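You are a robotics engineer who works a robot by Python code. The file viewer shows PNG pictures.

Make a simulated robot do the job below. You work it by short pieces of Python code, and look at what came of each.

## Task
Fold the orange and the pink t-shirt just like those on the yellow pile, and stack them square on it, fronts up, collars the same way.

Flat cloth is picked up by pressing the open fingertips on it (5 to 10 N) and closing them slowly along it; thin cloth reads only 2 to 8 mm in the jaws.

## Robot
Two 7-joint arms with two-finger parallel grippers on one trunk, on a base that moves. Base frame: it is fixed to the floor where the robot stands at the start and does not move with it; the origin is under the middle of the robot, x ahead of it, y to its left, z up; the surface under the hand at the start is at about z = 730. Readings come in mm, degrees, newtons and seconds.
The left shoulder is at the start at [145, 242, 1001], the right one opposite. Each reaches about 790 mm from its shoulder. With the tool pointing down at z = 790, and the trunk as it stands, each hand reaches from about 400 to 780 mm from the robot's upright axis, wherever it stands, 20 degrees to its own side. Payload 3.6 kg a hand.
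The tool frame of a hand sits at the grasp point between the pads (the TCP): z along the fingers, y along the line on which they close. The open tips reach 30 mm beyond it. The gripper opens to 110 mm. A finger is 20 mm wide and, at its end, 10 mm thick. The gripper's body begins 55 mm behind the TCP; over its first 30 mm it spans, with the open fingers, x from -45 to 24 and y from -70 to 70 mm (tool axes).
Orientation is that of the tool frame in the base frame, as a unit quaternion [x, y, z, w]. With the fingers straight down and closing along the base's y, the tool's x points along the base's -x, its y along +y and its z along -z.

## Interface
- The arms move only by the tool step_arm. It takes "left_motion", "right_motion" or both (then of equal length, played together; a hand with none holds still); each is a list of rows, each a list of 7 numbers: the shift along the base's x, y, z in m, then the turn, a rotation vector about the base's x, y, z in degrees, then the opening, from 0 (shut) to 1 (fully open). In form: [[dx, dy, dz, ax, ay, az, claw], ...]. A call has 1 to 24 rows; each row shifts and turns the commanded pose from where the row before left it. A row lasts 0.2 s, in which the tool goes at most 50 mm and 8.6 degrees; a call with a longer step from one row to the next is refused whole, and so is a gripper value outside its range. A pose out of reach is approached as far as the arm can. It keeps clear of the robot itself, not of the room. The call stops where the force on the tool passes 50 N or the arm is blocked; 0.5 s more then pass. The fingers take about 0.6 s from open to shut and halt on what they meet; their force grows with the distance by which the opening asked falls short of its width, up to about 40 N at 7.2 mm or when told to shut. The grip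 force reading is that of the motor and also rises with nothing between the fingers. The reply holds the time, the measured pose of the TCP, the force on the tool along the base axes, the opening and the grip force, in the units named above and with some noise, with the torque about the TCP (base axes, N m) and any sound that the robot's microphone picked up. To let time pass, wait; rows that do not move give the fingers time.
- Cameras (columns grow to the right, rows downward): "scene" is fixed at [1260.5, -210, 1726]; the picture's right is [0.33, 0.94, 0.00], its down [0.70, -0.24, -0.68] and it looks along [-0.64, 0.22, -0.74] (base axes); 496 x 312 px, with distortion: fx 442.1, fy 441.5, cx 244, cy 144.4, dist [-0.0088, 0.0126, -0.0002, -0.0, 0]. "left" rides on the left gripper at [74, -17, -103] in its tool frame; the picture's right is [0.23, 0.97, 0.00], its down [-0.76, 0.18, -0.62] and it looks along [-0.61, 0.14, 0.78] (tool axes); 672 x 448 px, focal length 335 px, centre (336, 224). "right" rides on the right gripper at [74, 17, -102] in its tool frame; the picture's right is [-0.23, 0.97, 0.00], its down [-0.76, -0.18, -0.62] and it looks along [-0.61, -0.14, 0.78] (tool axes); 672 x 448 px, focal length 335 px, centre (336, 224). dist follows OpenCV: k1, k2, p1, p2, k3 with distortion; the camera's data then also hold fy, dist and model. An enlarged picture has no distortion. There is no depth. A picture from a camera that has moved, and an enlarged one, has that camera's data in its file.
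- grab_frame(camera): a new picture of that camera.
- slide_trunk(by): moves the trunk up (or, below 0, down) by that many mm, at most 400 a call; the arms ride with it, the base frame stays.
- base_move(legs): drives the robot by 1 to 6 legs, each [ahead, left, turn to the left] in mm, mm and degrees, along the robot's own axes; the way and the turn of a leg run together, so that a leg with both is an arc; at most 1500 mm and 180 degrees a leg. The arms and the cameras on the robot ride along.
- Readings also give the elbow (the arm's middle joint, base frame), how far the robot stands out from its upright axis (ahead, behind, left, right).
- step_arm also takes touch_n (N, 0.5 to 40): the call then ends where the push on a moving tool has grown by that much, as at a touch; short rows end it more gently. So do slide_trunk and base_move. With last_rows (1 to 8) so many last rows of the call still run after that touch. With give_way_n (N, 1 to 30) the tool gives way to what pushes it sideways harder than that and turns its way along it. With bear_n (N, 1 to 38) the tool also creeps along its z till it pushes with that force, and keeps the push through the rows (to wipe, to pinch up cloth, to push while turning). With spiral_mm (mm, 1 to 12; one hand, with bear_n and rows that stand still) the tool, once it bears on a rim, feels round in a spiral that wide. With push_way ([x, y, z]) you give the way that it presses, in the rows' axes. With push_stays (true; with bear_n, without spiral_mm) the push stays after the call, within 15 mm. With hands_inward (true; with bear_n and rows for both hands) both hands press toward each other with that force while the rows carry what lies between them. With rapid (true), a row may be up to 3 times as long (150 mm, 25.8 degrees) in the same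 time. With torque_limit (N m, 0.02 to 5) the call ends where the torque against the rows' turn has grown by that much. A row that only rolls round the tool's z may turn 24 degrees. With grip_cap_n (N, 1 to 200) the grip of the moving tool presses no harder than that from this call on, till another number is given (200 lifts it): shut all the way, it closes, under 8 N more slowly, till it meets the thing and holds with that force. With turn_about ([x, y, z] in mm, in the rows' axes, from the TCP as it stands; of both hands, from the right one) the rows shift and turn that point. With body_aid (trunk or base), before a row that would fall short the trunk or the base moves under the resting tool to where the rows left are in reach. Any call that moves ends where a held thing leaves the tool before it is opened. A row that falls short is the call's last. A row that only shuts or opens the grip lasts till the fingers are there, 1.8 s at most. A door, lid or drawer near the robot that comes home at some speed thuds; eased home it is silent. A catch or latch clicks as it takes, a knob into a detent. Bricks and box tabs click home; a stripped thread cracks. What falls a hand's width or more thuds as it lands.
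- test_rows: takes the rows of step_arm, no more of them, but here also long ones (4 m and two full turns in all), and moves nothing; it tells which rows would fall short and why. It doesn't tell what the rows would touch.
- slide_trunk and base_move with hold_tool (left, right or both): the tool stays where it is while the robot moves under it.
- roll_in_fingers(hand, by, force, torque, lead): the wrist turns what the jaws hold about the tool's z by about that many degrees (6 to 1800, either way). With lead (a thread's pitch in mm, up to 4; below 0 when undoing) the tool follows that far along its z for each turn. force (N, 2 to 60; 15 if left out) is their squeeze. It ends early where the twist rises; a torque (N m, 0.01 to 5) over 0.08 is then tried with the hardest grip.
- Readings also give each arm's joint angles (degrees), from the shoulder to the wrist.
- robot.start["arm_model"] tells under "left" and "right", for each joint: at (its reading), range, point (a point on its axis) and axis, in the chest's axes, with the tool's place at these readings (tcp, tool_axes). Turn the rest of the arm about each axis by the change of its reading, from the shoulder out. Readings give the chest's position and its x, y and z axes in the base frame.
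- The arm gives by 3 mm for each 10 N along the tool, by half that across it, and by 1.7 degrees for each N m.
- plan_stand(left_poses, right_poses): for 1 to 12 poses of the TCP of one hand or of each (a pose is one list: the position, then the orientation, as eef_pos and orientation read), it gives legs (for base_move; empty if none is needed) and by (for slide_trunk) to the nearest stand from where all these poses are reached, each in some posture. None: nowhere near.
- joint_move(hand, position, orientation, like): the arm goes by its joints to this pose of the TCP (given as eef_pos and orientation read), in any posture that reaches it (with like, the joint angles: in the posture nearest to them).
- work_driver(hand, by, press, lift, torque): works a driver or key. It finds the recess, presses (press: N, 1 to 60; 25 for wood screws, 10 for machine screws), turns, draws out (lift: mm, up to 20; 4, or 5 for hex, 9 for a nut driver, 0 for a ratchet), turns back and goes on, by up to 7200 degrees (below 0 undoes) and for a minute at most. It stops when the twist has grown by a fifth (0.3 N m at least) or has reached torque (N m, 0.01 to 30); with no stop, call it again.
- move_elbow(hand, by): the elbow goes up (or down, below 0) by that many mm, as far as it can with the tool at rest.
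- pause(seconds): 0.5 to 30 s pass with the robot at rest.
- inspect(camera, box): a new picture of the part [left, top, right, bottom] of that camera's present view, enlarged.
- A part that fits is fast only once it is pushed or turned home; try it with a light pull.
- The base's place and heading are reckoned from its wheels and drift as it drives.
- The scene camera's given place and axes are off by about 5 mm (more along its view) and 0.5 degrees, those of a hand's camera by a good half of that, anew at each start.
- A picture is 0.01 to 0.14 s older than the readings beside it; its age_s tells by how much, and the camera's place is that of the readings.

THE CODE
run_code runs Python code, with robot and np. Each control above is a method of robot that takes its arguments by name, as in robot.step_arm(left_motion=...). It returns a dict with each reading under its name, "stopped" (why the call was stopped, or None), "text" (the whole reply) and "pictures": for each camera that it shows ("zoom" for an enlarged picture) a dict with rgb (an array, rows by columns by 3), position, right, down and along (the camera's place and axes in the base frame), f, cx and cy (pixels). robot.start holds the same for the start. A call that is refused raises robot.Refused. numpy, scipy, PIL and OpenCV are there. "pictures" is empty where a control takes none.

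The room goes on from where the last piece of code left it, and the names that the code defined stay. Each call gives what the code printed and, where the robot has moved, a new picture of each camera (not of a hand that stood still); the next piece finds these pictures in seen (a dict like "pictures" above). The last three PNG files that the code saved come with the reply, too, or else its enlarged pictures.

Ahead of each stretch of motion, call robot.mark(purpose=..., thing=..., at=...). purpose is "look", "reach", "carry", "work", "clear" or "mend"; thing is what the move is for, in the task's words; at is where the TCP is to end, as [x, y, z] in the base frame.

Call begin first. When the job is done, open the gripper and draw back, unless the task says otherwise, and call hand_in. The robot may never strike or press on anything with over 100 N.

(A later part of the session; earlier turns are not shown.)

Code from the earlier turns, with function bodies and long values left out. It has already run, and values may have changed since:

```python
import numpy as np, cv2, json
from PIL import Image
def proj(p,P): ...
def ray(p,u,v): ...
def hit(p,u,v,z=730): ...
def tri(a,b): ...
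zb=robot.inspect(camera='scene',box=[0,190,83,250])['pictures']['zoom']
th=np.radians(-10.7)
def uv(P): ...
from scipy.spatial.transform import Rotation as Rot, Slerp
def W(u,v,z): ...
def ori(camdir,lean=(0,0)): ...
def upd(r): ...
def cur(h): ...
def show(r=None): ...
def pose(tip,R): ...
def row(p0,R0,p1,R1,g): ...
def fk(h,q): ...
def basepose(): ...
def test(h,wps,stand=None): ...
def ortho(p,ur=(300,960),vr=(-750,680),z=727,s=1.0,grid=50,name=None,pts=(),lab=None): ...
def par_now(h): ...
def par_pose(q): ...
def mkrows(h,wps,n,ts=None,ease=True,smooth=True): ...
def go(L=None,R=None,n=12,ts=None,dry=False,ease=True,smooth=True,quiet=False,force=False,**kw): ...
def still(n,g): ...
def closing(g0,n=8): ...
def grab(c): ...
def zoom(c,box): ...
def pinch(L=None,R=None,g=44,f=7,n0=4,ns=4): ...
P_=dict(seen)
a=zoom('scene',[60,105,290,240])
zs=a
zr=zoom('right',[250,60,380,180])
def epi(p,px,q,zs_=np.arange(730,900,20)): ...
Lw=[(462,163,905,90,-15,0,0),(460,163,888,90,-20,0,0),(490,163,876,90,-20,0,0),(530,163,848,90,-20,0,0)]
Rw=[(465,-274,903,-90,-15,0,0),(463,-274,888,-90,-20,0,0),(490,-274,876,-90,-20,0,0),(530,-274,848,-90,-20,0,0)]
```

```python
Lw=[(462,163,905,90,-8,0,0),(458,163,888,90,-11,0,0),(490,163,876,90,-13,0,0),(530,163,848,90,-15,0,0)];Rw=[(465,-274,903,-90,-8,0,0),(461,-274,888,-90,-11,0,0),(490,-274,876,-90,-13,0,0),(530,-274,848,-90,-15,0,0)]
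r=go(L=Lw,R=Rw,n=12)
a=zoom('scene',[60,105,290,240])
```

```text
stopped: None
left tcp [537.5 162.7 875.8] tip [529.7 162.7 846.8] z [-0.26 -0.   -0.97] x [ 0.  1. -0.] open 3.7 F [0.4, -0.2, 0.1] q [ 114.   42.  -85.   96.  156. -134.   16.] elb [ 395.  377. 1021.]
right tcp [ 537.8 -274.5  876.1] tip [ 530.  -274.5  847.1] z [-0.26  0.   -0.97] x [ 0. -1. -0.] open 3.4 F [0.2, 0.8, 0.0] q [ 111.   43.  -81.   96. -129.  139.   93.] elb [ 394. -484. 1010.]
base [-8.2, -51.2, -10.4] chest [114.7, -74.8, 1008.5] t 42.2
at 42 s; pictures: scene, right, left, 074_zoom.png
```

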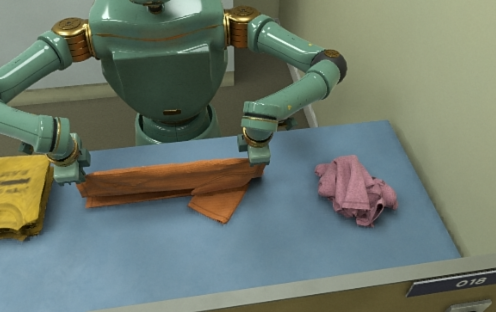

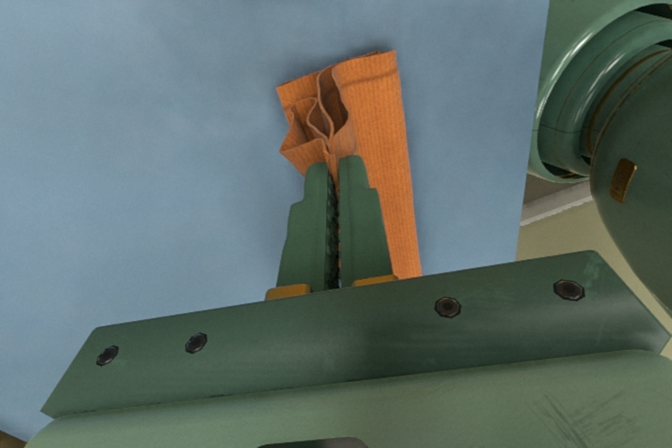

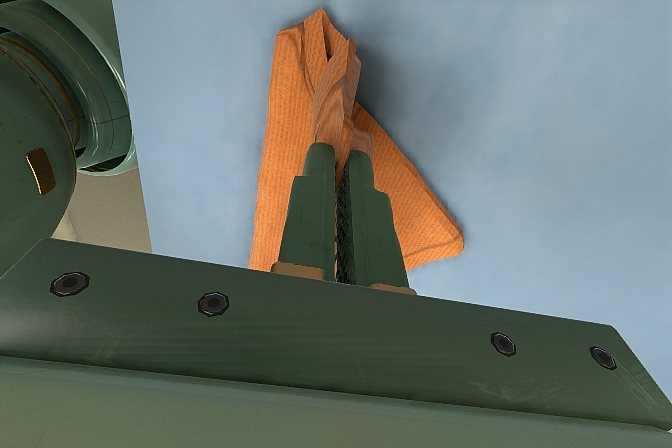

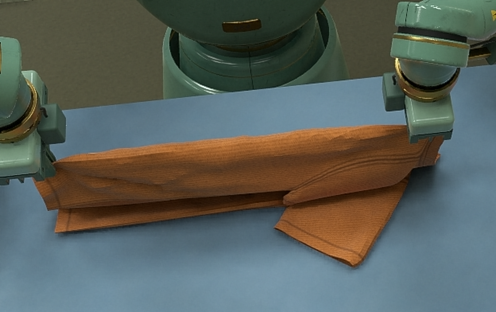

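```python
P_=dict(seen)
print(uv(hit(P_['right'],396,51,736)).round(),uv(hit(P_['left'],274,37,736)).round(),uv(hit(P_['left'],250,260,736)).round())
Lw=[(590,163,797,90,-18,0,0),(641,163,752,90,-20,0,0)];Rw=[(590,-274,795,-90,-18,0,0),(642,-274,746,-90,-20,0,0)]
r=go(L=Lw,R=Rw,n=10)
pl,pr=grab('left'),grab('right')
ortho(zoom('scene',[60,150,300,301]),ur=(400,750),vr=(-360,260),z=740,s=1.8,name='c.png')
```

```text
[ 452. -287.  736.] [449. 184. 736.] [447. -38. 736.]
stopped: None
left tcp [652.1 163.1 780.4] tip [641.9 163.  752.2] z [-0.34 -0.   -0.94] x [-0.  1. -0.] open 3.7 F [0.3, -0.2, -0.2] q [ 102.   20.  -78.   47.  141. -140.   -8.] elb [445. 267. 961.]
right tcp [ 652.2 -273.7  774.9] tip [ 641.9 -273.8  746.7] z [-0.34 -0.01 -0.94] x [-0.   -1.    0.01] open 3.4 F [0.0, 0.8, -0.1] q [ 106.   21.  -91.   47. -130.  130.   71.] elb [ 447. -377.  977.]
base [-8.2, -51.2, -10.4] chest [115.5, -75.1, 1007.4] t 44.7
at 45 s; pictures: scene, right, left, c.png
```

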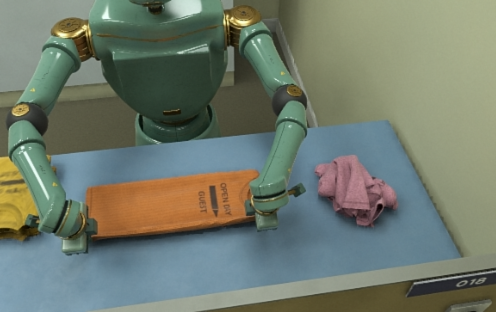

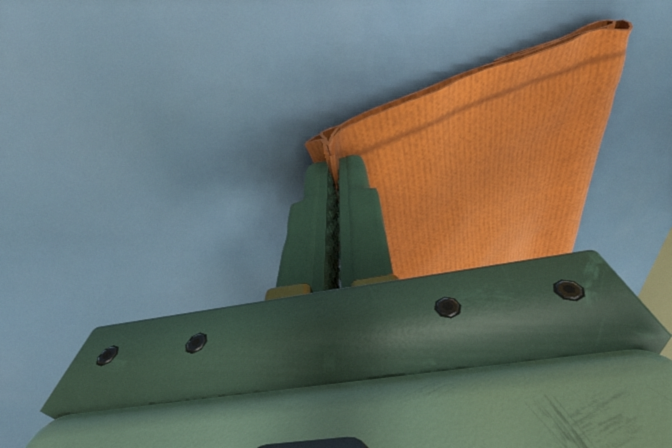

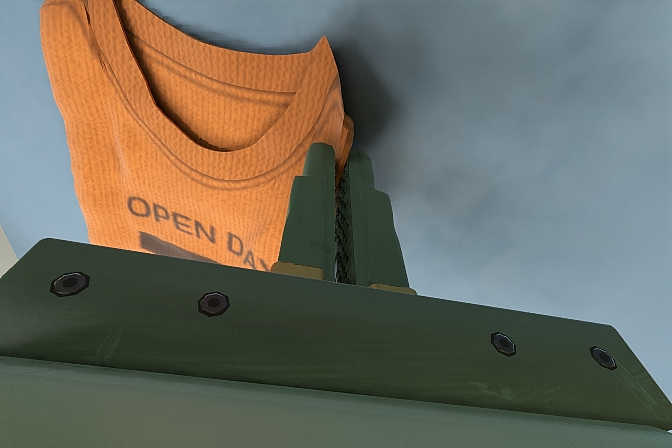

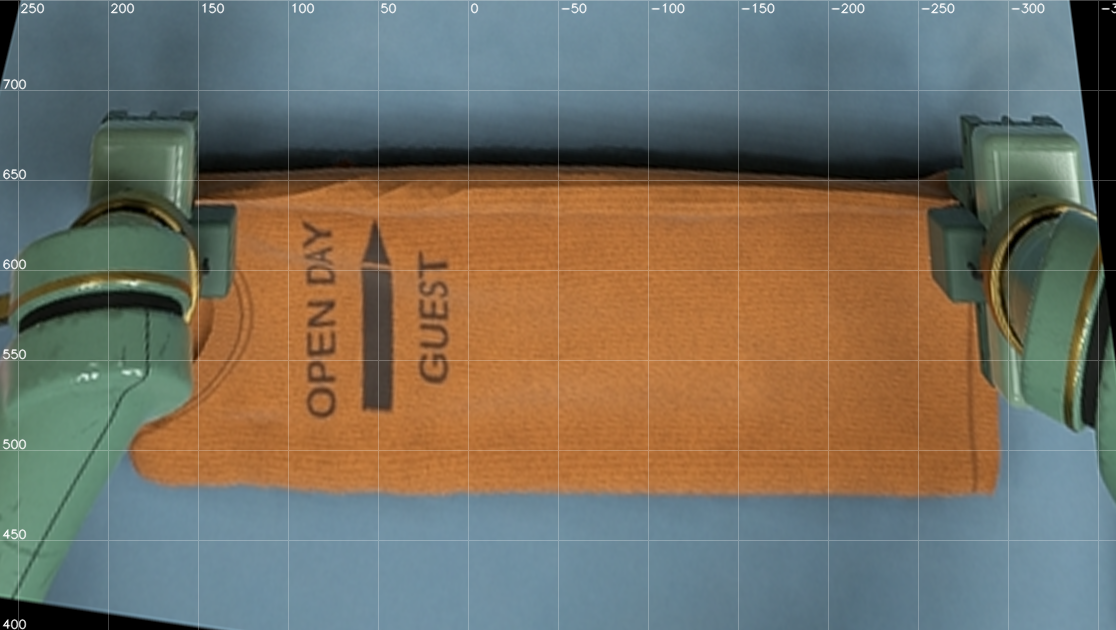

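```python
robot.mark(purpose='clear',thing='orange t-shirt',at=list(W(655,163,805)))
r=go(L=[(642,163,752,90,-20,0,24)],R=[(642,-274,746,-90,-20,0,24)],n=3,quiet=True)
robot.mark(purpose='reach',thing='orange t-shirt',at=list(W(490,-47,815)))
Lw=[(653,163,778,90,-15,0,26),(640,150,805,100,-8,0,36),(490,-47,785,180,0,0,56)];Rw=[(653,-274,772,-90,-15,0,26),(655,-255,803,-80,-8,0,36),(647,-47,785,0,0,0,56)]
r=go(L=Lw,R=Rw,n=17)
pl,pr=grab('left'),grab('right')
ortho(pl,ur=(420,720),vr=(-320,240),z=738,s=2,name='a.png')
ortho(pr,ur=(420,720),vr=(-320,240),z=738,s=2,name='b.png')
ortho(zoom('scene',[60,150,300,301]),ur=(400,750),vr=(-360,260),z=738,s=1.8,name='c.png')
```

```text
stopped: None
left tcp [489.3 -47.3 814.6] tip [489.2 -47.2 784.6] z [-0.  0. -1.] x [-1. -0.  0.] open 56.8 F [0.3, -0.2, 0.1] q [120.  14. -99. 103. 127. -98. 118.] elb [ 451.  236. 1046.]
right tcp [646.2 -46.9 814.8] tip [646.1 -47.  784.8] z [-0. -0. -1.] x [ 1.  0. -0.] open 55.4 F [0.0, -0.2, 0.0] q [ 111.    0.  -90.   55. -125.  110.   20.] elb [ 457. -266. 1004.]
base [-8.2, -51.2, -10.4] chest [115.2, -75.1, 1007.7] t 49.2
at 49 s; pictures: scene, right, left, a.png, b.png, c.png
```

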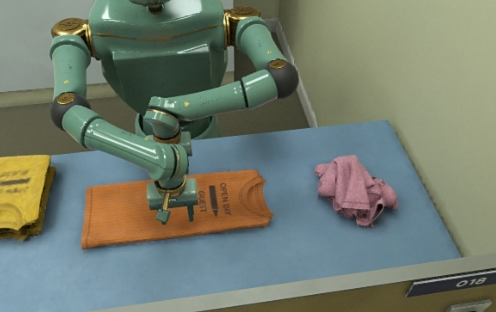

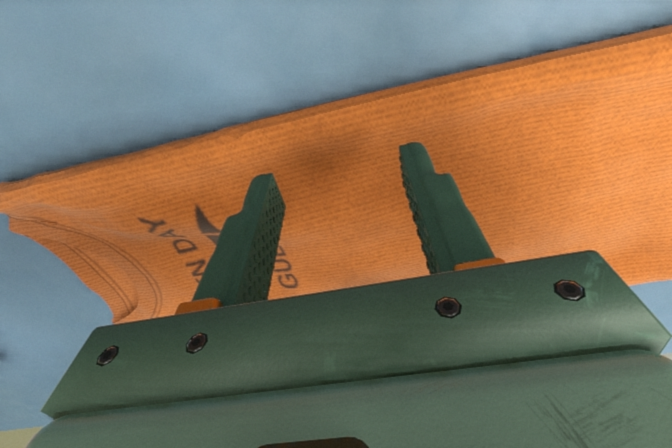

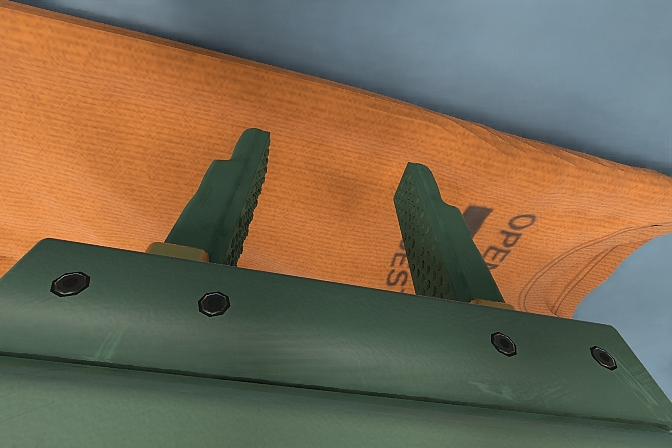

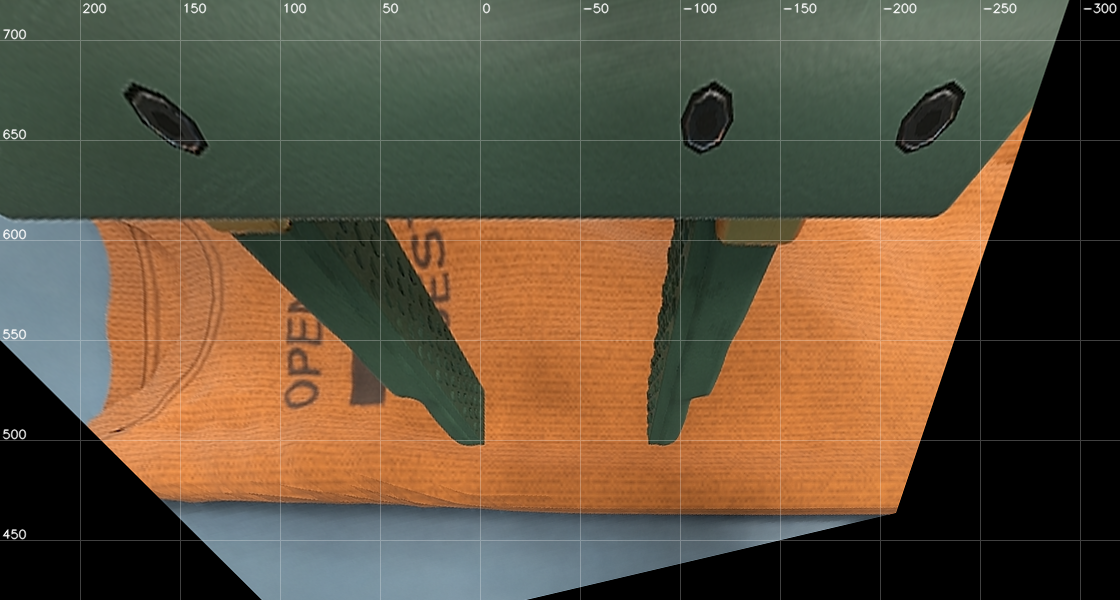

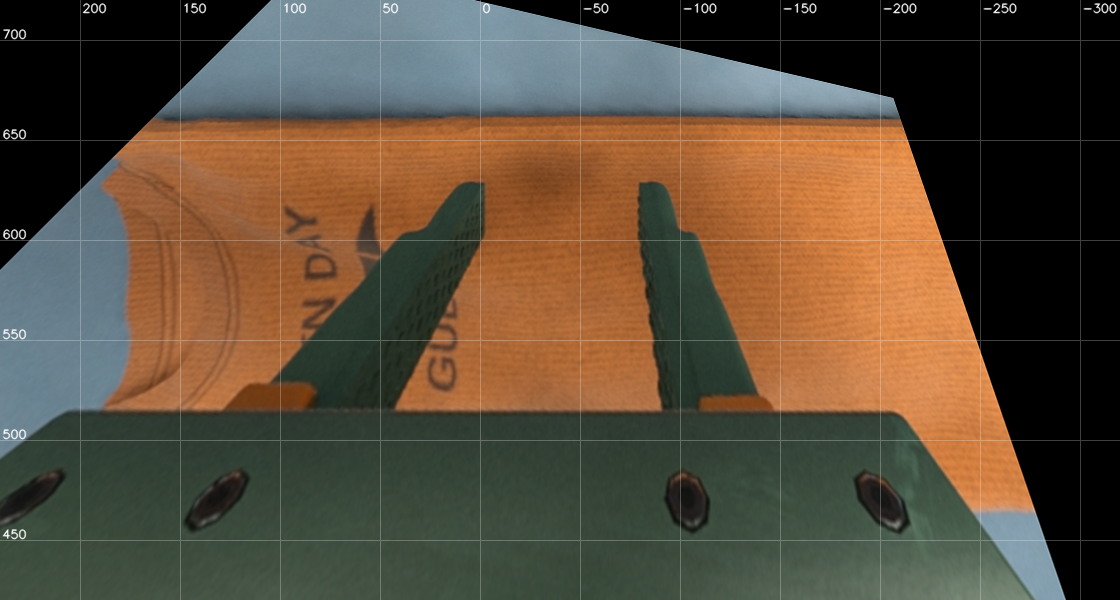

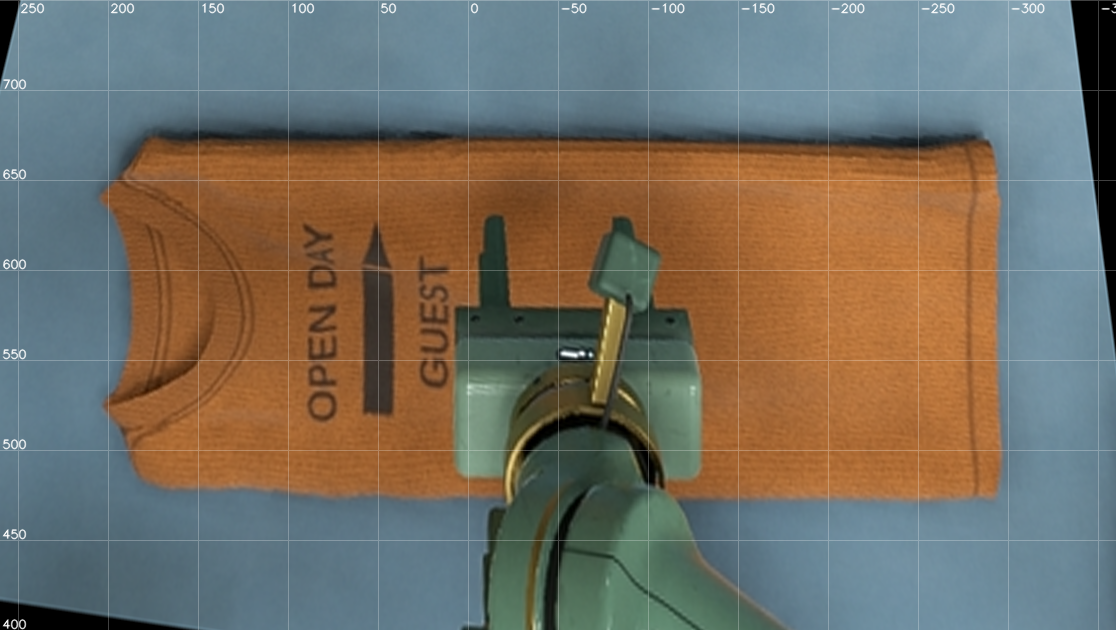

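```python
robot.mark(purpose='reach',thing='orange t-shirt',at=list(W(485,-51,762)))
pinch(L=[(485,-51,742)],R=[(641,-51,740)],g=56,f=8,n0=5)
a=zoom('right',[200,60,480,240]);a=zoom('left',[200,40,480,220])
```

```text
more [4.4, 6.8]
stopped: None
left tcp [485.5 -51.4 763.8] tip [485.5 -51.4 733.8] z [ 0. -0. -1.] x [-1.  0. -0.] open 7.1 F [0.0, 0.4, 8.4] q [ 114.   13. -102.  103.  119.  -94.  118.] elb [ 455.  231. 1012.]
right tcp [640.9 -51.2 760.5] tip [641.1 -51.2 730.5] z [ 0.  0. -1.] x [1. 0. 0.] open 7.8 F [-0.6, 0.3, 7.6] q [ 105.    2.  -91.   58. -127.  104.   24.] elb [ 457. -274.  971.]
base [-8.2, -51.2, -10.4] chest [114.2, -74.6, 1008.0] t 60.5
at 61 s; pictures: scene, right, left, 095_zoom.png, 096_zoom.png
```

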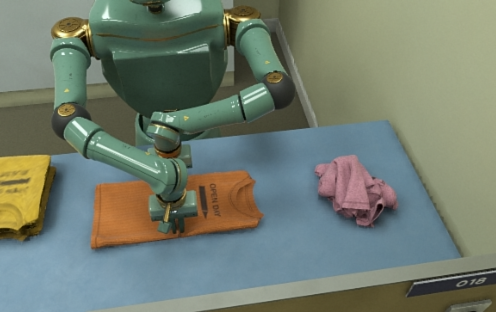

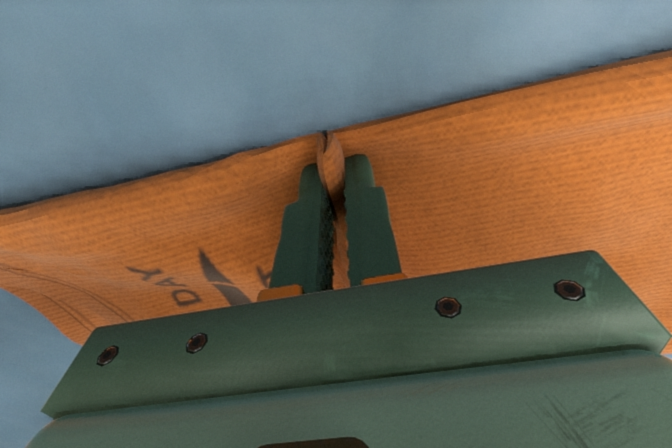

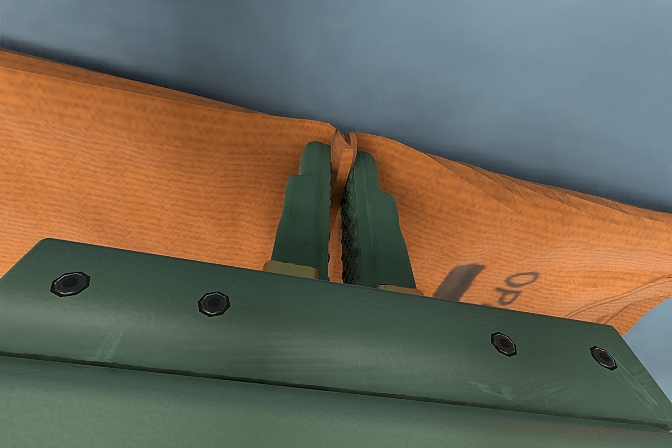

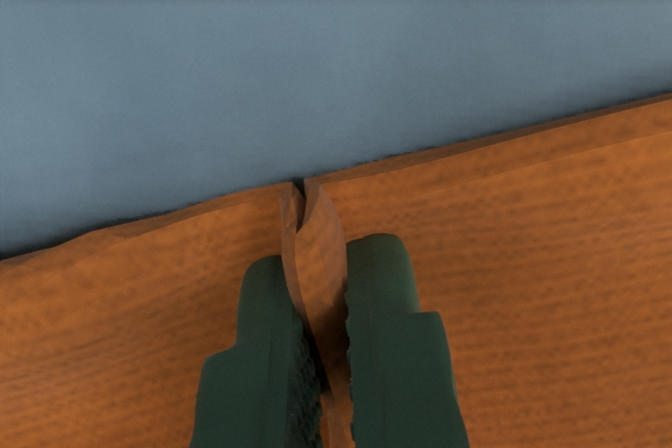

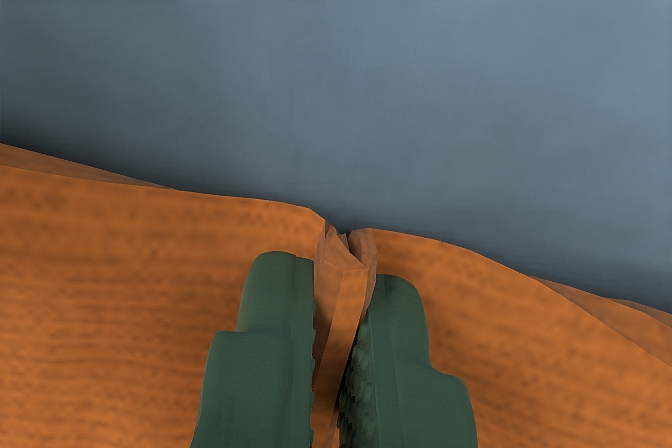

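```python
def pair(c,psi,hs,lean=(0,0),g=0,dzl=0):
    d=np.array([np.cos(np.radians(psi)),np.sin(np.radians(psi))])*hs
    return (c[0]-d[0],c[1]-d[1],c[2]+dzl,180+psi,lean[0],lean[1],g),(c[0]+d[0],c[1]+d[1],c[2],psi,lean[0],lean[1],g)
def test2(Ls,Rs,stands):
    a={};b0,B0=basepose()
    for h,ws in(('left',Ls),('right',Rs)):
        if ws is None: continue
        p,R=cur(h);rows=[]
        for w,stand in zip(ws,stands):
            p1,R1=par_pose(np.array(w,float))
            if stand is not None:
                b1=W(stand[0],stand[1],0);B1=Rot.from_euler('z',np.degrees(th)+stand[2],degrees=True)
                p1=b0+(B0*B1.inv()).apply(p1-b1);R1=B0*B1.inv()*R1
            rows.append(row(p,R,p1,R1,0));p,R=p1,R1
        a[h+'_motion']=rows
    return robot.test_rows(**a)['text']
for st in [(-60,-400,0),(-90,-450,0),(-90,-489,0),(-60,-350,-12),(-90,-400,-10)]:
    c=(575+st[0]*0,-52,1025)
    seq=[pair((563,-51,850),0,78),pair((550,-51,965),-5,78),pair((560,-51,1010),-45,78),pair((570,-51,1025),-90,78),
         pair((625,-489,1022),-90,78,(15,0)),pair((560,-489,955),-90,78,(22,0)),pair((470,-489,865),-90,78,(30,0)),pair((398,-489,805),-90,78,(35,0)),pair((380,-489,835),-90,78,(30,0))]
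    print(st,test2([s[0] for s in seq],[s[1] for s in seq],[None]*4+[st]*5),'\n')
```

```text
(-60, -400, 0) left hand would fall short: row 3, 4 (row 3: joint 5 at its end (1 is at the shoulder); short by 4.0 mm and 3.0 degrees; another posture of the arm reaches the last pose; with body_aid the robot looks for a place from which the rows are in reach)
right hand would fall short: row 8, 9 (row 8: joint 4, 5 at its end (1 is at the shoulder); short by 45.0 mm and 2.0 degrees; the last pose is in reach with the trunk moved by 100.0 mm; with body_aid the robot looks for a place from which the rows are in reach) 

(-90, -450, 0) left hand would fall short: row 3, 4 (row 3: joint 5 at its end (1 is at the shoulder); short by 4.0 mm and 3.0 degrees; another posture of the arm reaches the last pose; with body_aid the robot looks for a place from which the rows are in reach) 

(-90, -489, 0) left hand would fall short: row 3, 4 (row 3: joint 5 at its end (1 is at the shoulder); short by 4.0 mm and 3.0 degrees; another posture of the arm reaches the last pose; with body_aid the robot looks for a place from which the rows are in reach) 

(-60, -350, -12) left hand would fall short: row 3, 4 (row 3: joint 5 at its end (1 is at the shoulder); short by 4.0 mm and 3.0 degrees; another posture of the arm reaches the last pose; with body_aid the robot looks for a place from which the rows are in reach) 

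(-90, -400, -10) left hand would fall short: row 3, 4 (row 3: joint 5 at its end (1 is at the shoulder); short by 4.0 mm and 3.0 degrees; another posture of the arm reaches the last pose; with body_aid the robot looks for a place from which the rows are in reach)
right hand would fall short: row 5 (row 5: the arm is stretched; short by 15.0 mm and 1.0 degrees; another posture of the arm reaches the last pose; with body_aid the robot looks for a place from which the rows are in reach)
at 61 s; pictures: scene
```

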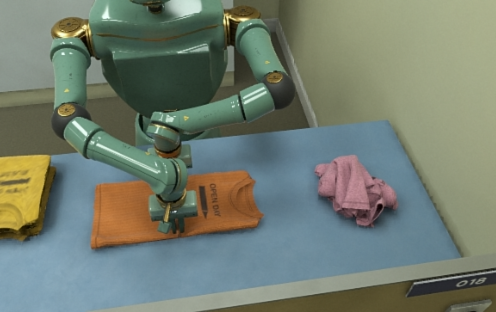

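```python
seq=[pair((563,-51,850),0,79,dzl=2),pair((552,-51,960),-3,79,dzl=2),pair((565,-51,1010),-45,79,(8,0),dzl=2),pair((590,-51,1030),-90,79,(15,0),dzl=2)]
go(L=[s[0] for s in seq],R=[s[1] for s in seq],n=24,dry=True)
robot.mark(purpose='work',thing='orange t-shirt',at=list(W(590,-51,1060)))
r=go(L=[s[0] for s in seq],R=[s[1] for s in seq],n=24)
a=zoom('scene',[70,70,250,200])
```

```text
[(np.float64(39.6), np.float64(7.1)), (np.float64(39.6), np.float64(7.1))] every row is in reach
stopped: None
left tcp [ 582.6   28.6 1057.3] tip [ 590.4   28.8 1028.3] z [ 0.26  0.01 -0.97] x [-0.01  1.    0.01] open 7.1 F [1.0, -0.6, -0.4] q [ 132.   19.  -75.   84.  147. -138.   29.] elb [ 424.  267. 1120.]
right tcp [ 583.6 -130.3 1055.3] tip [ 591.4 -130.2 1026.3] z [ 0.26  0.   -0.97] x [ 0. -1. -0.] open 7.5 F [0.4, 0.3, -0.7] q [ 133.   20.  -77.   85. -134.  134.  106.] elb [ 422. -372. 1125.]
base [-8.2, -51.2, -10.4] chest [114.9, -74.6, 1009.0] t 65.8
at 66 s; pictures: scene, right, left, 107_zoom.png
```

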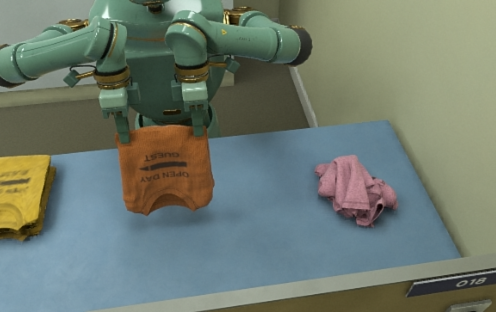

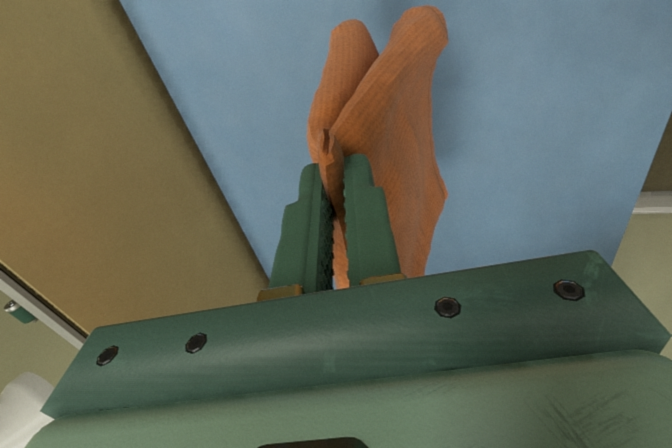

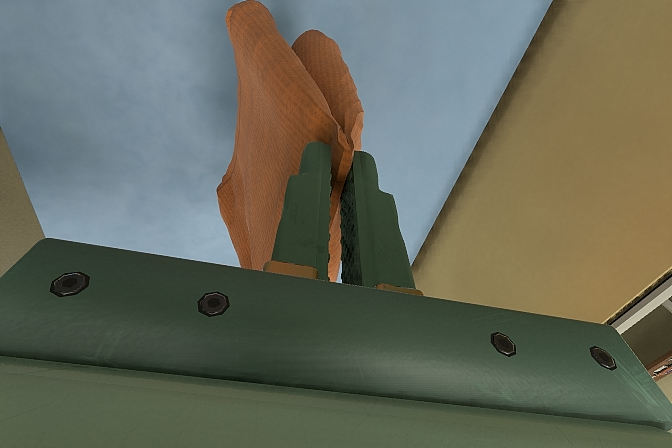

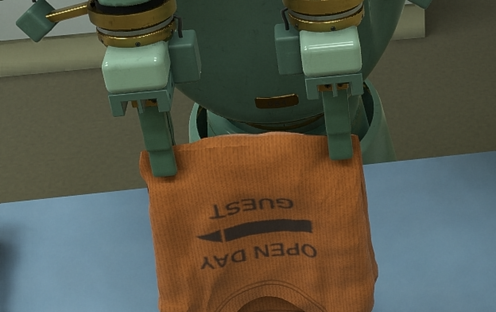

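```python
P_=dict(seen)
X,e=tri((P_['left'],219,188),(P_['right'],446,195));print(uv(X).round(),e)
for z in (800,820,850):
    print(z,[uv(hit(P_['left'],*px,z)).round()[:2] for px in[(232,10),(250,0),(315,30)]],[uv(hit(P_['right'],*px,z)).round()[:2] for px in[(445,20),(425,6),(350,20)]])
a=zoom('scene',[100,140,230,222])
for px in [(185,283),(358,262),(100,270),(430,240)]: print([uv(hit(a,*px,z)).round() for z in (800,810,820)])
```

```text
[545. -48. 935.] [np.float64(2.841369391369704), np.float64(2.8413693913696574)]
800 [array([551.,  46.]), array([565.,  57.]), array([626.,  45.])] [array([ 548., -139.]), array([ 564., -153.]), array([ 632., -155.])]
820 [array([550.,  49.]), array([564.,  59.]), array([621.,  48.])] [array([ 548., -143.]), array([ 563., -156.]), array([ 626., -158.])]
850 [array([549.,  54.]), array([561.,  63.]), array([613.,  53.])] [array([ 547., -148.]), array([ 561., -160.]), array([ 619., -162.])]
[array([ 635., -116.,  800.]), array([ 642., -114.,  810.]), array([ 649., -113.,  820.])]
[array([635.,  -2., 800.]), array([642.,  -2., 810.]), array([649.,  -2., 820.])]
[array([ 616., -171.,  800.]), array([ 624., -169.,  810.]), array([ 631., -167.,  820.])]
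[array([625.,  46., 800.]), array([632.,  46., 810.]), array([639.,  46., 820.])]
at 67 s; pictures: 109_zoom.png
```

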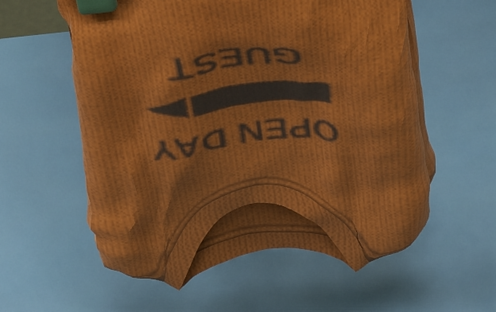

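```python
robot.mark(purpose='carry',thing='orange t-shirt',at=list(W(500,-455,1060)))
r=upd(robot.base_move(legs=[[-88,-402,0]]));show(r)
pl,pr=grab('left'),grab('right')
ortho(pl,ur=(320,700),vr=(-700,-300),z=779,s=2,name='a.png')
ortho(pr,ur=(320,700),vr=(-700,-300),z=779,s=2,name='b.png')
```

```text
stopped: None
left tcp [ 497.1 -357.7 1057.5] tip [ 504.9 -357.6 1028.5] z [ 0.26  0.01 -0.97] x [-0.01  1.    0.  ] open 7.1 F [0.3, -0.9, -0.3] q [ 132.   19.  -75.   84.  147. -138.   29.] elb [ 339. -119. 1120.]
right tcp [ 498.2 -516.8 1055.1] tip [ 505.9 -516.7 1026.1] z [ 0.26  0.   -0.97] x [ 0. -1. -0.] open 7.5 F [0.1, 0.0, -0.8] q [ 133.   20.  -77.   84. -134.  134.  106.] elb [ 338. -758. 1124.]
base [-160.9, -415.2, -10.9] chest [-40.6, -438.9, 1009.0] t 69.8
at 70 s; pictures: scene, right, left, a.png, b.png
```

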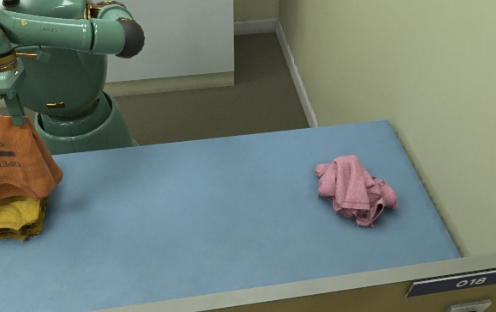

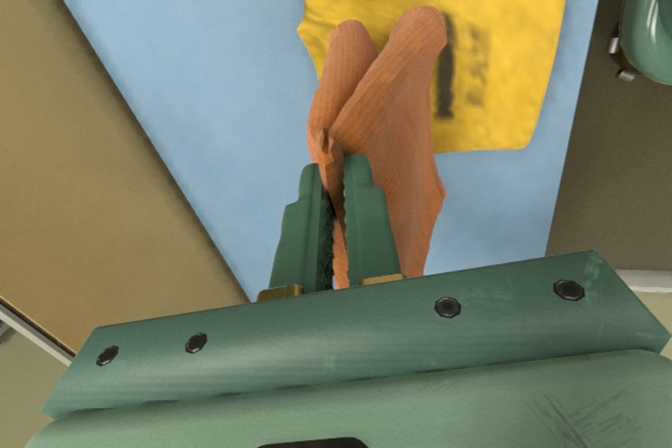

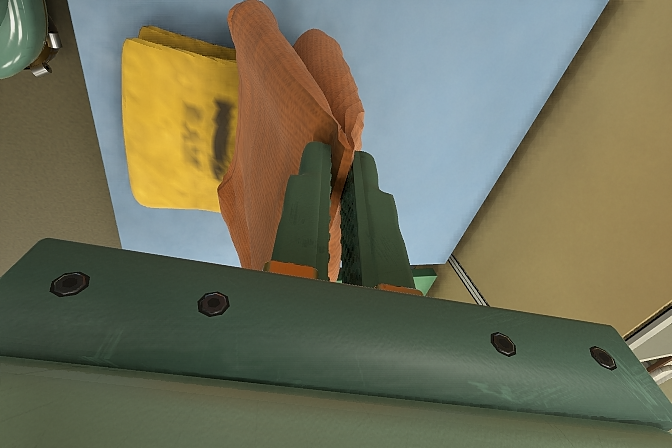

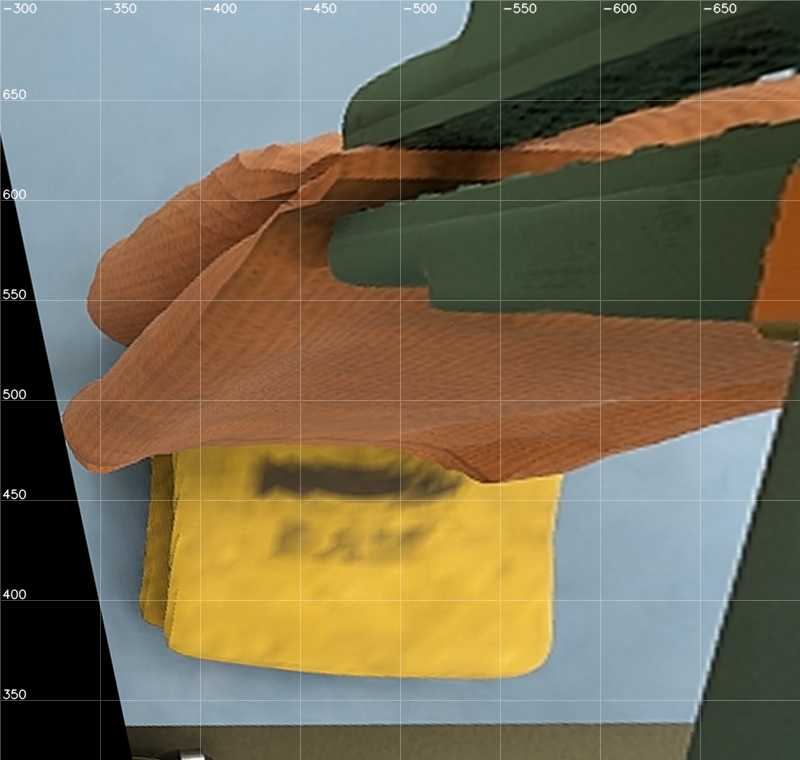

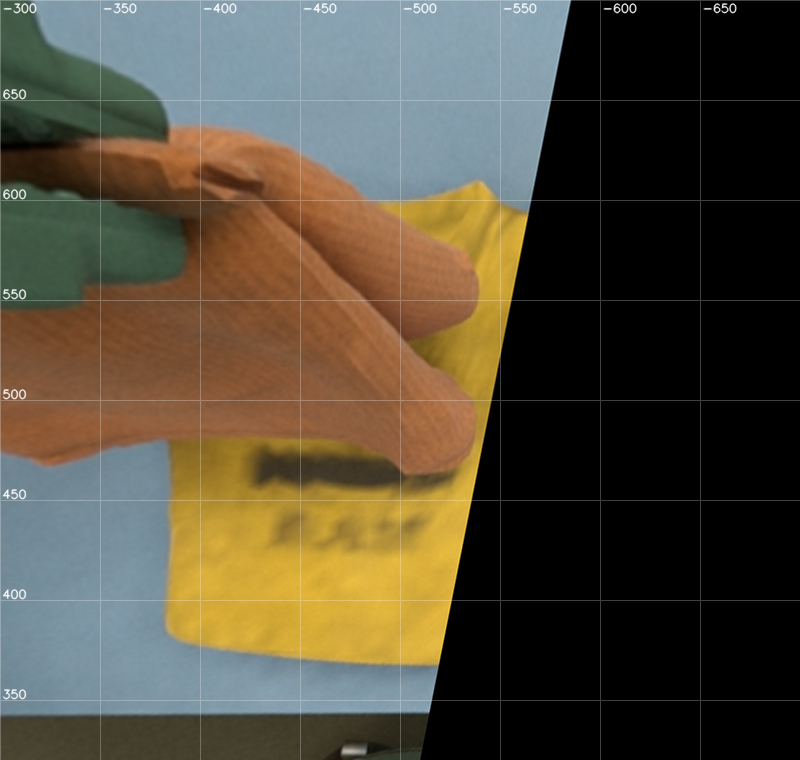

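```python
robot.mark(purpose='carry',thing='orange t-shirt',at=list(W(380,-481,825)))
seq=[pair((600,-472,1026),-91,79,(15,0),dzl=2),pair((655,-484,1018),-91,79,(15,0),dzl=2)]
r=go(L=[s[0] for s in seq],R=[s[1] for s in seq],n=10,quiet=True)
seq=[pair((640,-484,1004),-91,79,(15,0),dzl=2),pair((590,-483,995),-91,79,(15,0),dzl=2),pair((540,-482,955),-91,79,(18,0),dzl=2)]
r=go(L=[s[0] for s in seq],R=[s[1] for s in seq],n=10)
a=zoom('scene',[0,130,166,255])
```

```text
Traceback (most recent call last):
  File "code31", line 3, in <module>
    r=go(L=[s[0] for s in seq],R=[s[1] for s in seq],n=10,quiet=True)
  File "code9", line 41, in go
    if 'fall short' in t and not force: raise Exception(t)
                                        ^^^^^^^^^^^^^^^^^^
Exception: left hand would fall short: row 9, 10 (row 9: the arm is stretched; short by 16.0 mm and 0.0 degrees; no clear posture reaches the last pose from here; it does with the base 100.0 mm ahead and 0.0 to the left; it does with the tool turned by [-6.0, -29.0, 0.0] degrees about the base axes; with body_aid the robot looks for a place from which the rows are in reach)
at 70 s; pictures: scene
```

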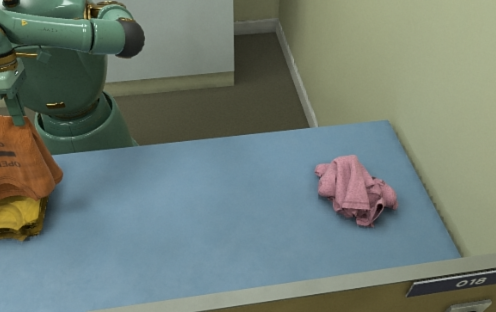

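```python
seq=[pair((600,-472,1024),-91,79,(20,0),dzl=2),pair((650,-483,1014),-91,79,(23,0),dzl=2)]
r=go(L=[s[0] for s in seq],R=[s[1] for s in seq],n=10,quiet=True)
seq=[pair((638,-483,1004),-91,79,(22,0),dzl=2),pair((590,-483,995),-91,79,(18,0),dzl=2),pair((540,-482,955),-91,79,(18,0),dzl=2)]
r=go(L=[s[0] for s in seq],R=[s[1] for s in seq],n=10)
a=zoom('scene',[0,130,166,255])
```

```text
stopped: None
left tcp [ 531.1 -403.   986. ] tip [ 540.6 -402.9  957.5] z [ 0.32  0.   -0.95] x [0.01 1.   0.01] open 7.1 F [0.3, -0.2, 0.1] q [ 119.   12.  -71.   83.  127. -134.   26.] elb [ 365. -157. 1057.]
right tcp [ 529.2 -560.6  984.5] tip [ 538.5 -560.6  956. ] z [ 0.31  0.   -0.95] x [-0.02 -1.   -0.01] open 7.5 F [0.1, 0.0, -0.4] q [ 123.   28.  -78.   93. -138.  124.  112.] elb [ 340. -803. 1073.]
base [-160.9, -415.2, -10.9] chest [-40.5, -438.7, 1009.1] t 75.4
at 75 s; pictures: scene, right, left, 120_zoom.png
```

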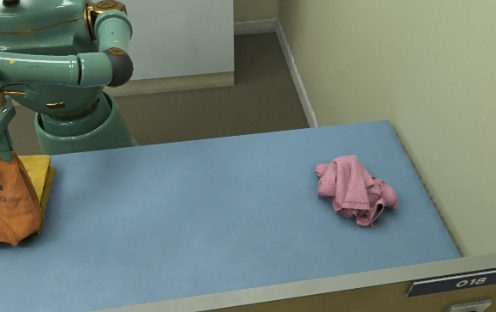

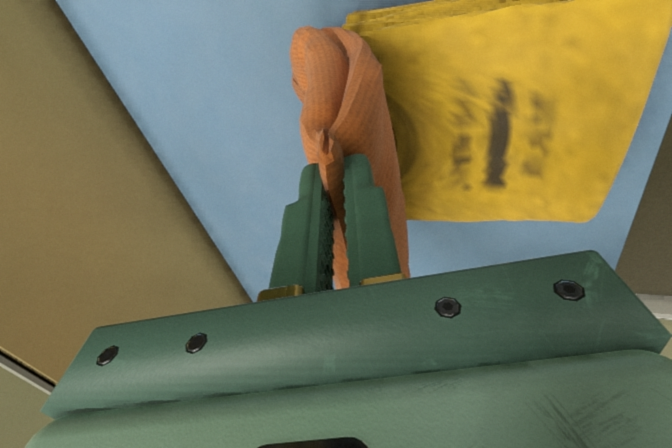

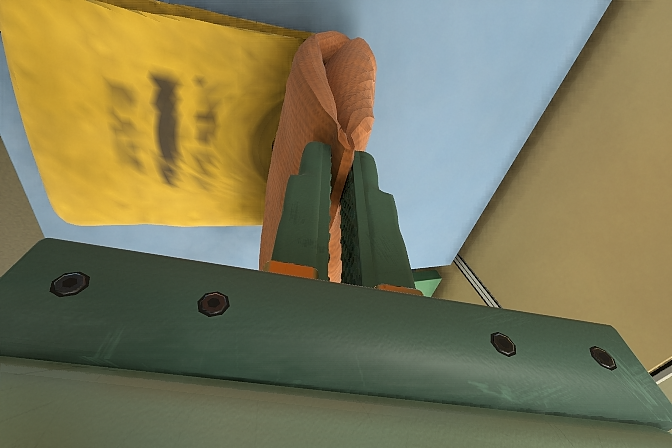

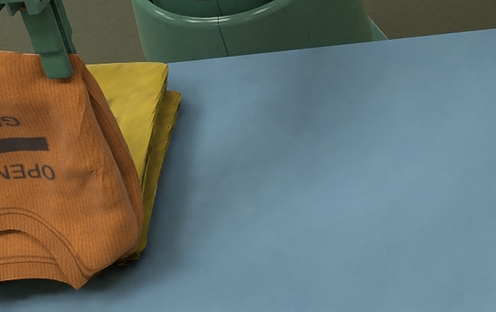

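```python
seq=[pair((480,-481,880),-91,79,(26,0),dzl=2),pair((430,-480,832),-91,79,(32,0),dzl=2),pair((393,-480,804),-91,79,(36,0),dzl=2)]
r=go(L=[s[0] for s in seq],R=[s[1] for s in seq],n=14)
a=zoom('scene',[0,130,166,255])
```

```text
Traceback (most recent call last):
  File "code33", line 2, in <module>
    r=go(L=[s[0] for s in seq],R=[s[1] for s in seq],n=14)
  File "code9", line 41, in go
    if 'fall short' in t and not force: raise Exception(t)
                                        ^^^^^^^^^^^^^^^^^^
Exception: right hand would fall short: row 14 (row 14: joint 4, 5 at its end (1 is at the shoulder); short by 7.0 mm and 1.0 degrees; the last pose is in reach with the trunk moved by 50.0 mm; with body_aid the robot looks for a place from which the rows are in reach)
at 76 s; pictures: scene
```

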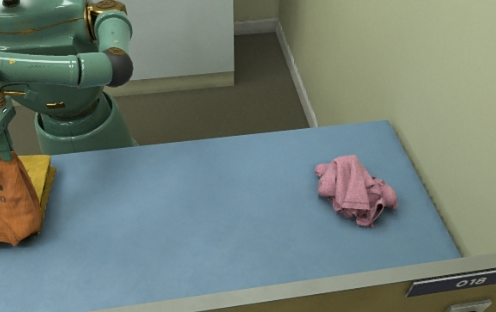

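```python
seq=[pair((480,-481,880),-91,79,(23,0),dzl=2),pair((430,-480,832),-91,79,(26,0),dzl=2),pair((393,-480,804),-91,79,(28,0),dzl=2)]
r=go(L=[s[0] for s in seq],R=[s[1] for s in seq],n=14)
a=zoom('scene',[0,130,166,255])
```

```text
stopped: None
left tcp [ 380.4 -401.6  833.3] tip [ 394.3 -401.7  806.7] z [ 0.46 -0.   -0.89] x [0.02 1.   0.01] open 7.1 F [1.6, -0.1, 1.0] q [ 106.   19.  -87.  130.  108. -128.   61.] elb [ 363. -121.  984.]
right tcp [ 377.2 -559.3  830.4] tip [ 391.2 -559.3  803.9] z [ 0.47  0.   -0.88] x [-0.01 -1.   -0.01] open 7.5 F [0.7, 0.1, 0.0] q [ 107.   37.  -87.  141. -161.  122.  150.] elb [ 326. -846.  987.]
base [-160.9, -415.2, -10.9] chest [-40.6, -438.8, 1009.1] t 78.9
at 79 s; pictures: scene, right, left, 126_zoom.png
```

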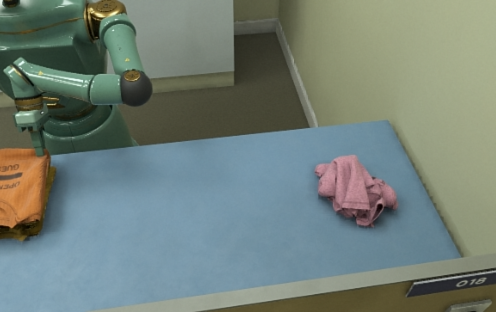

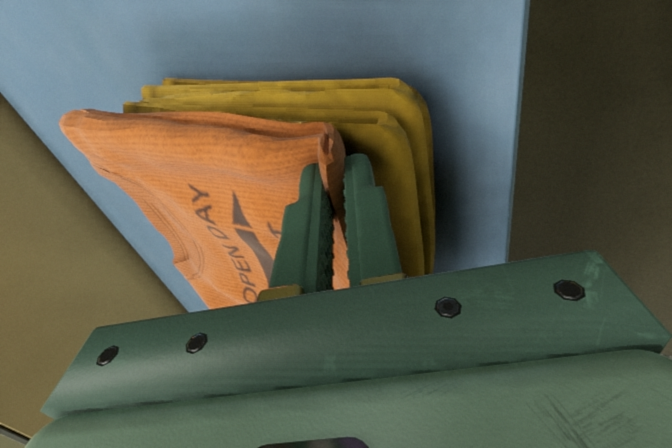

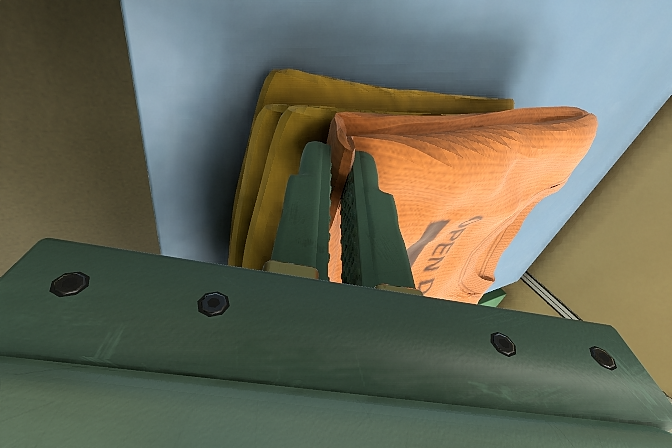

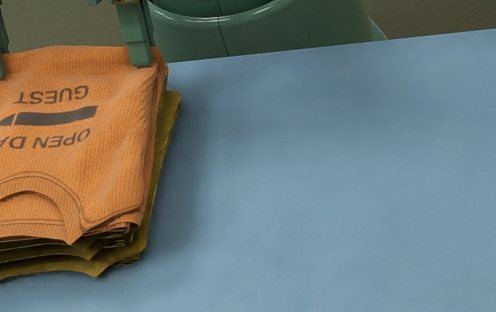

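```python
P_=dict(seen);zs=a
zl=zoom('left',[400,60,640,320]);zr=zoom('right',[30,50,330,320])
for z in (790,800,810):
    print(z,'scene tip',uv(hit(zs,70,244,z)).round(),'corner',uv(hit(zs,141,222,z)).round(),'L corner',uv(hit(P_['left'],597,120,z)).round(),'R corner',uv(hit(P_['right'],60,122,z)).round(),'R tip',uv(hit(P_['right'],174,264,z)).round())
print('yellow by scene',uv(hit(zb,124,209,778)).round(),uv(hit(zb,229,150,780)).round())
print('yellow near corner', uv(hit(P_['left'],290,107,777)).round(),uv(hit(P_['right'],393,122,777)).round())
```

```text
790 scene tip [ 618. -449.  790.] corner [ 602. -384.  790.] L corner [ 640. -385.  790.] R corner [ 657. -583.  790.] R tip [ 651. -414.  790.]
800 scene tip [ 625. -444.  800.] corner [ 609. -380.  800.] L corner [ 615. -380.  800.] R corner [ 629. -587.  800.] R tip [ 623. -432.  800.]
810 scene tip [ 632. -439.  810.] corner [ 616. -376.  810.] L corner [ 589. -376.  810.] R corner [ 601. -591.  810.] R tip [ 596. -450.  810.]
yellow by scene [ 618. -440.  778.] [ 593. -394.  780.]
yellow near corner [ 381. -385.  777.] [ 372. -568.  777.]
at 79 s; pictures: 128_zoom.png, 129_zoom.png
```

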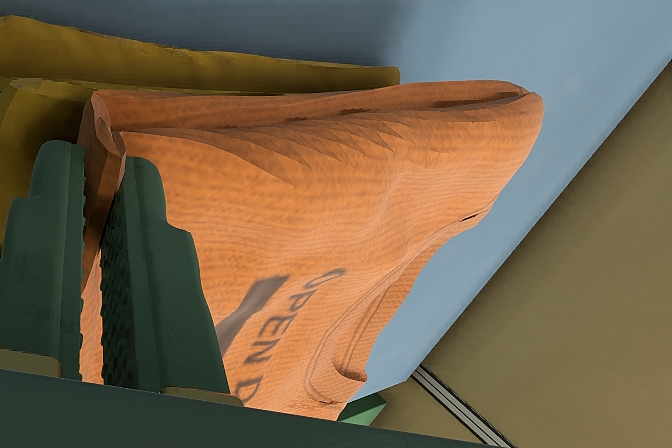

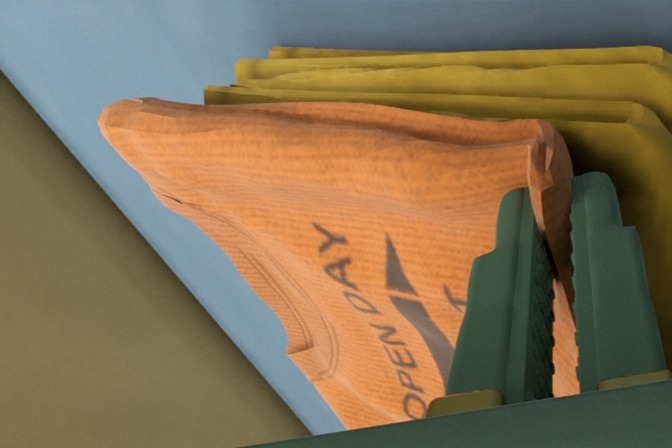

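```python
robot.mark(purpose='clear',thing='orange t-shirt',at=list(W(420,-481,960)))
s=pair((390,-480,805),-91,79,(27,0),g=27,dzl=2)
r=go(L=[s[0]],R=[s[1]],n=3,quiet=True)
seq=[pair((377,-480,832),-91,79,(20,0),g=28,dzl=2),pair((385,-480,870),-91,82,(12,0),g=36,dzl=2),pair((450,-470,930),-91,110,(0,0),g=44,dzl=2)]
r=go(L=[s[0] for s in seq],R=[s[1] for s in seq],n=10)
pl,pr=grab('left'),grab('right')
ortho(pl,ur=(320,700),vr=(-680,-300),z=800,s=2,name='a.png')
ortho(pr,ur=(320,700),vr=(-680,-300),z=800,s=2,name='b.png')
Image.fromarray(zoom('scene',[0,130,166,255])['rgb']).save('c.png')
```

```text
stopped: None
left tcp [ 451.8 -359.   961.6] tip [ 451.8 -358.9  931.6] z [ 0.  0. -1.] x [0.02 1.   0.  ] open 43.2 F [0.2, -0.1, -0.1] q [ 122.   23.  -78.   94.  152. -134.   33.] elb [ 350. -102. 1068.]
right tcp [ 447.8 -580.1  960.4] tip [ 447.7 -580.2  930.4] z [-0. -0. -1.] x [-0.02 -1.    0.  ] open 44.2 F [0.1, 0.0, -0.1] q [ 123.   34.  -79.  101. -125.  134.  112.] elb [ 328. -830. 1067.]
base [-160.9, -415.2, -10.9] chest [-40.4, -438.8, 1008.6] t 82.8
at 83 s; pictures: scene, right, left, a.png, b.png, c.png
```

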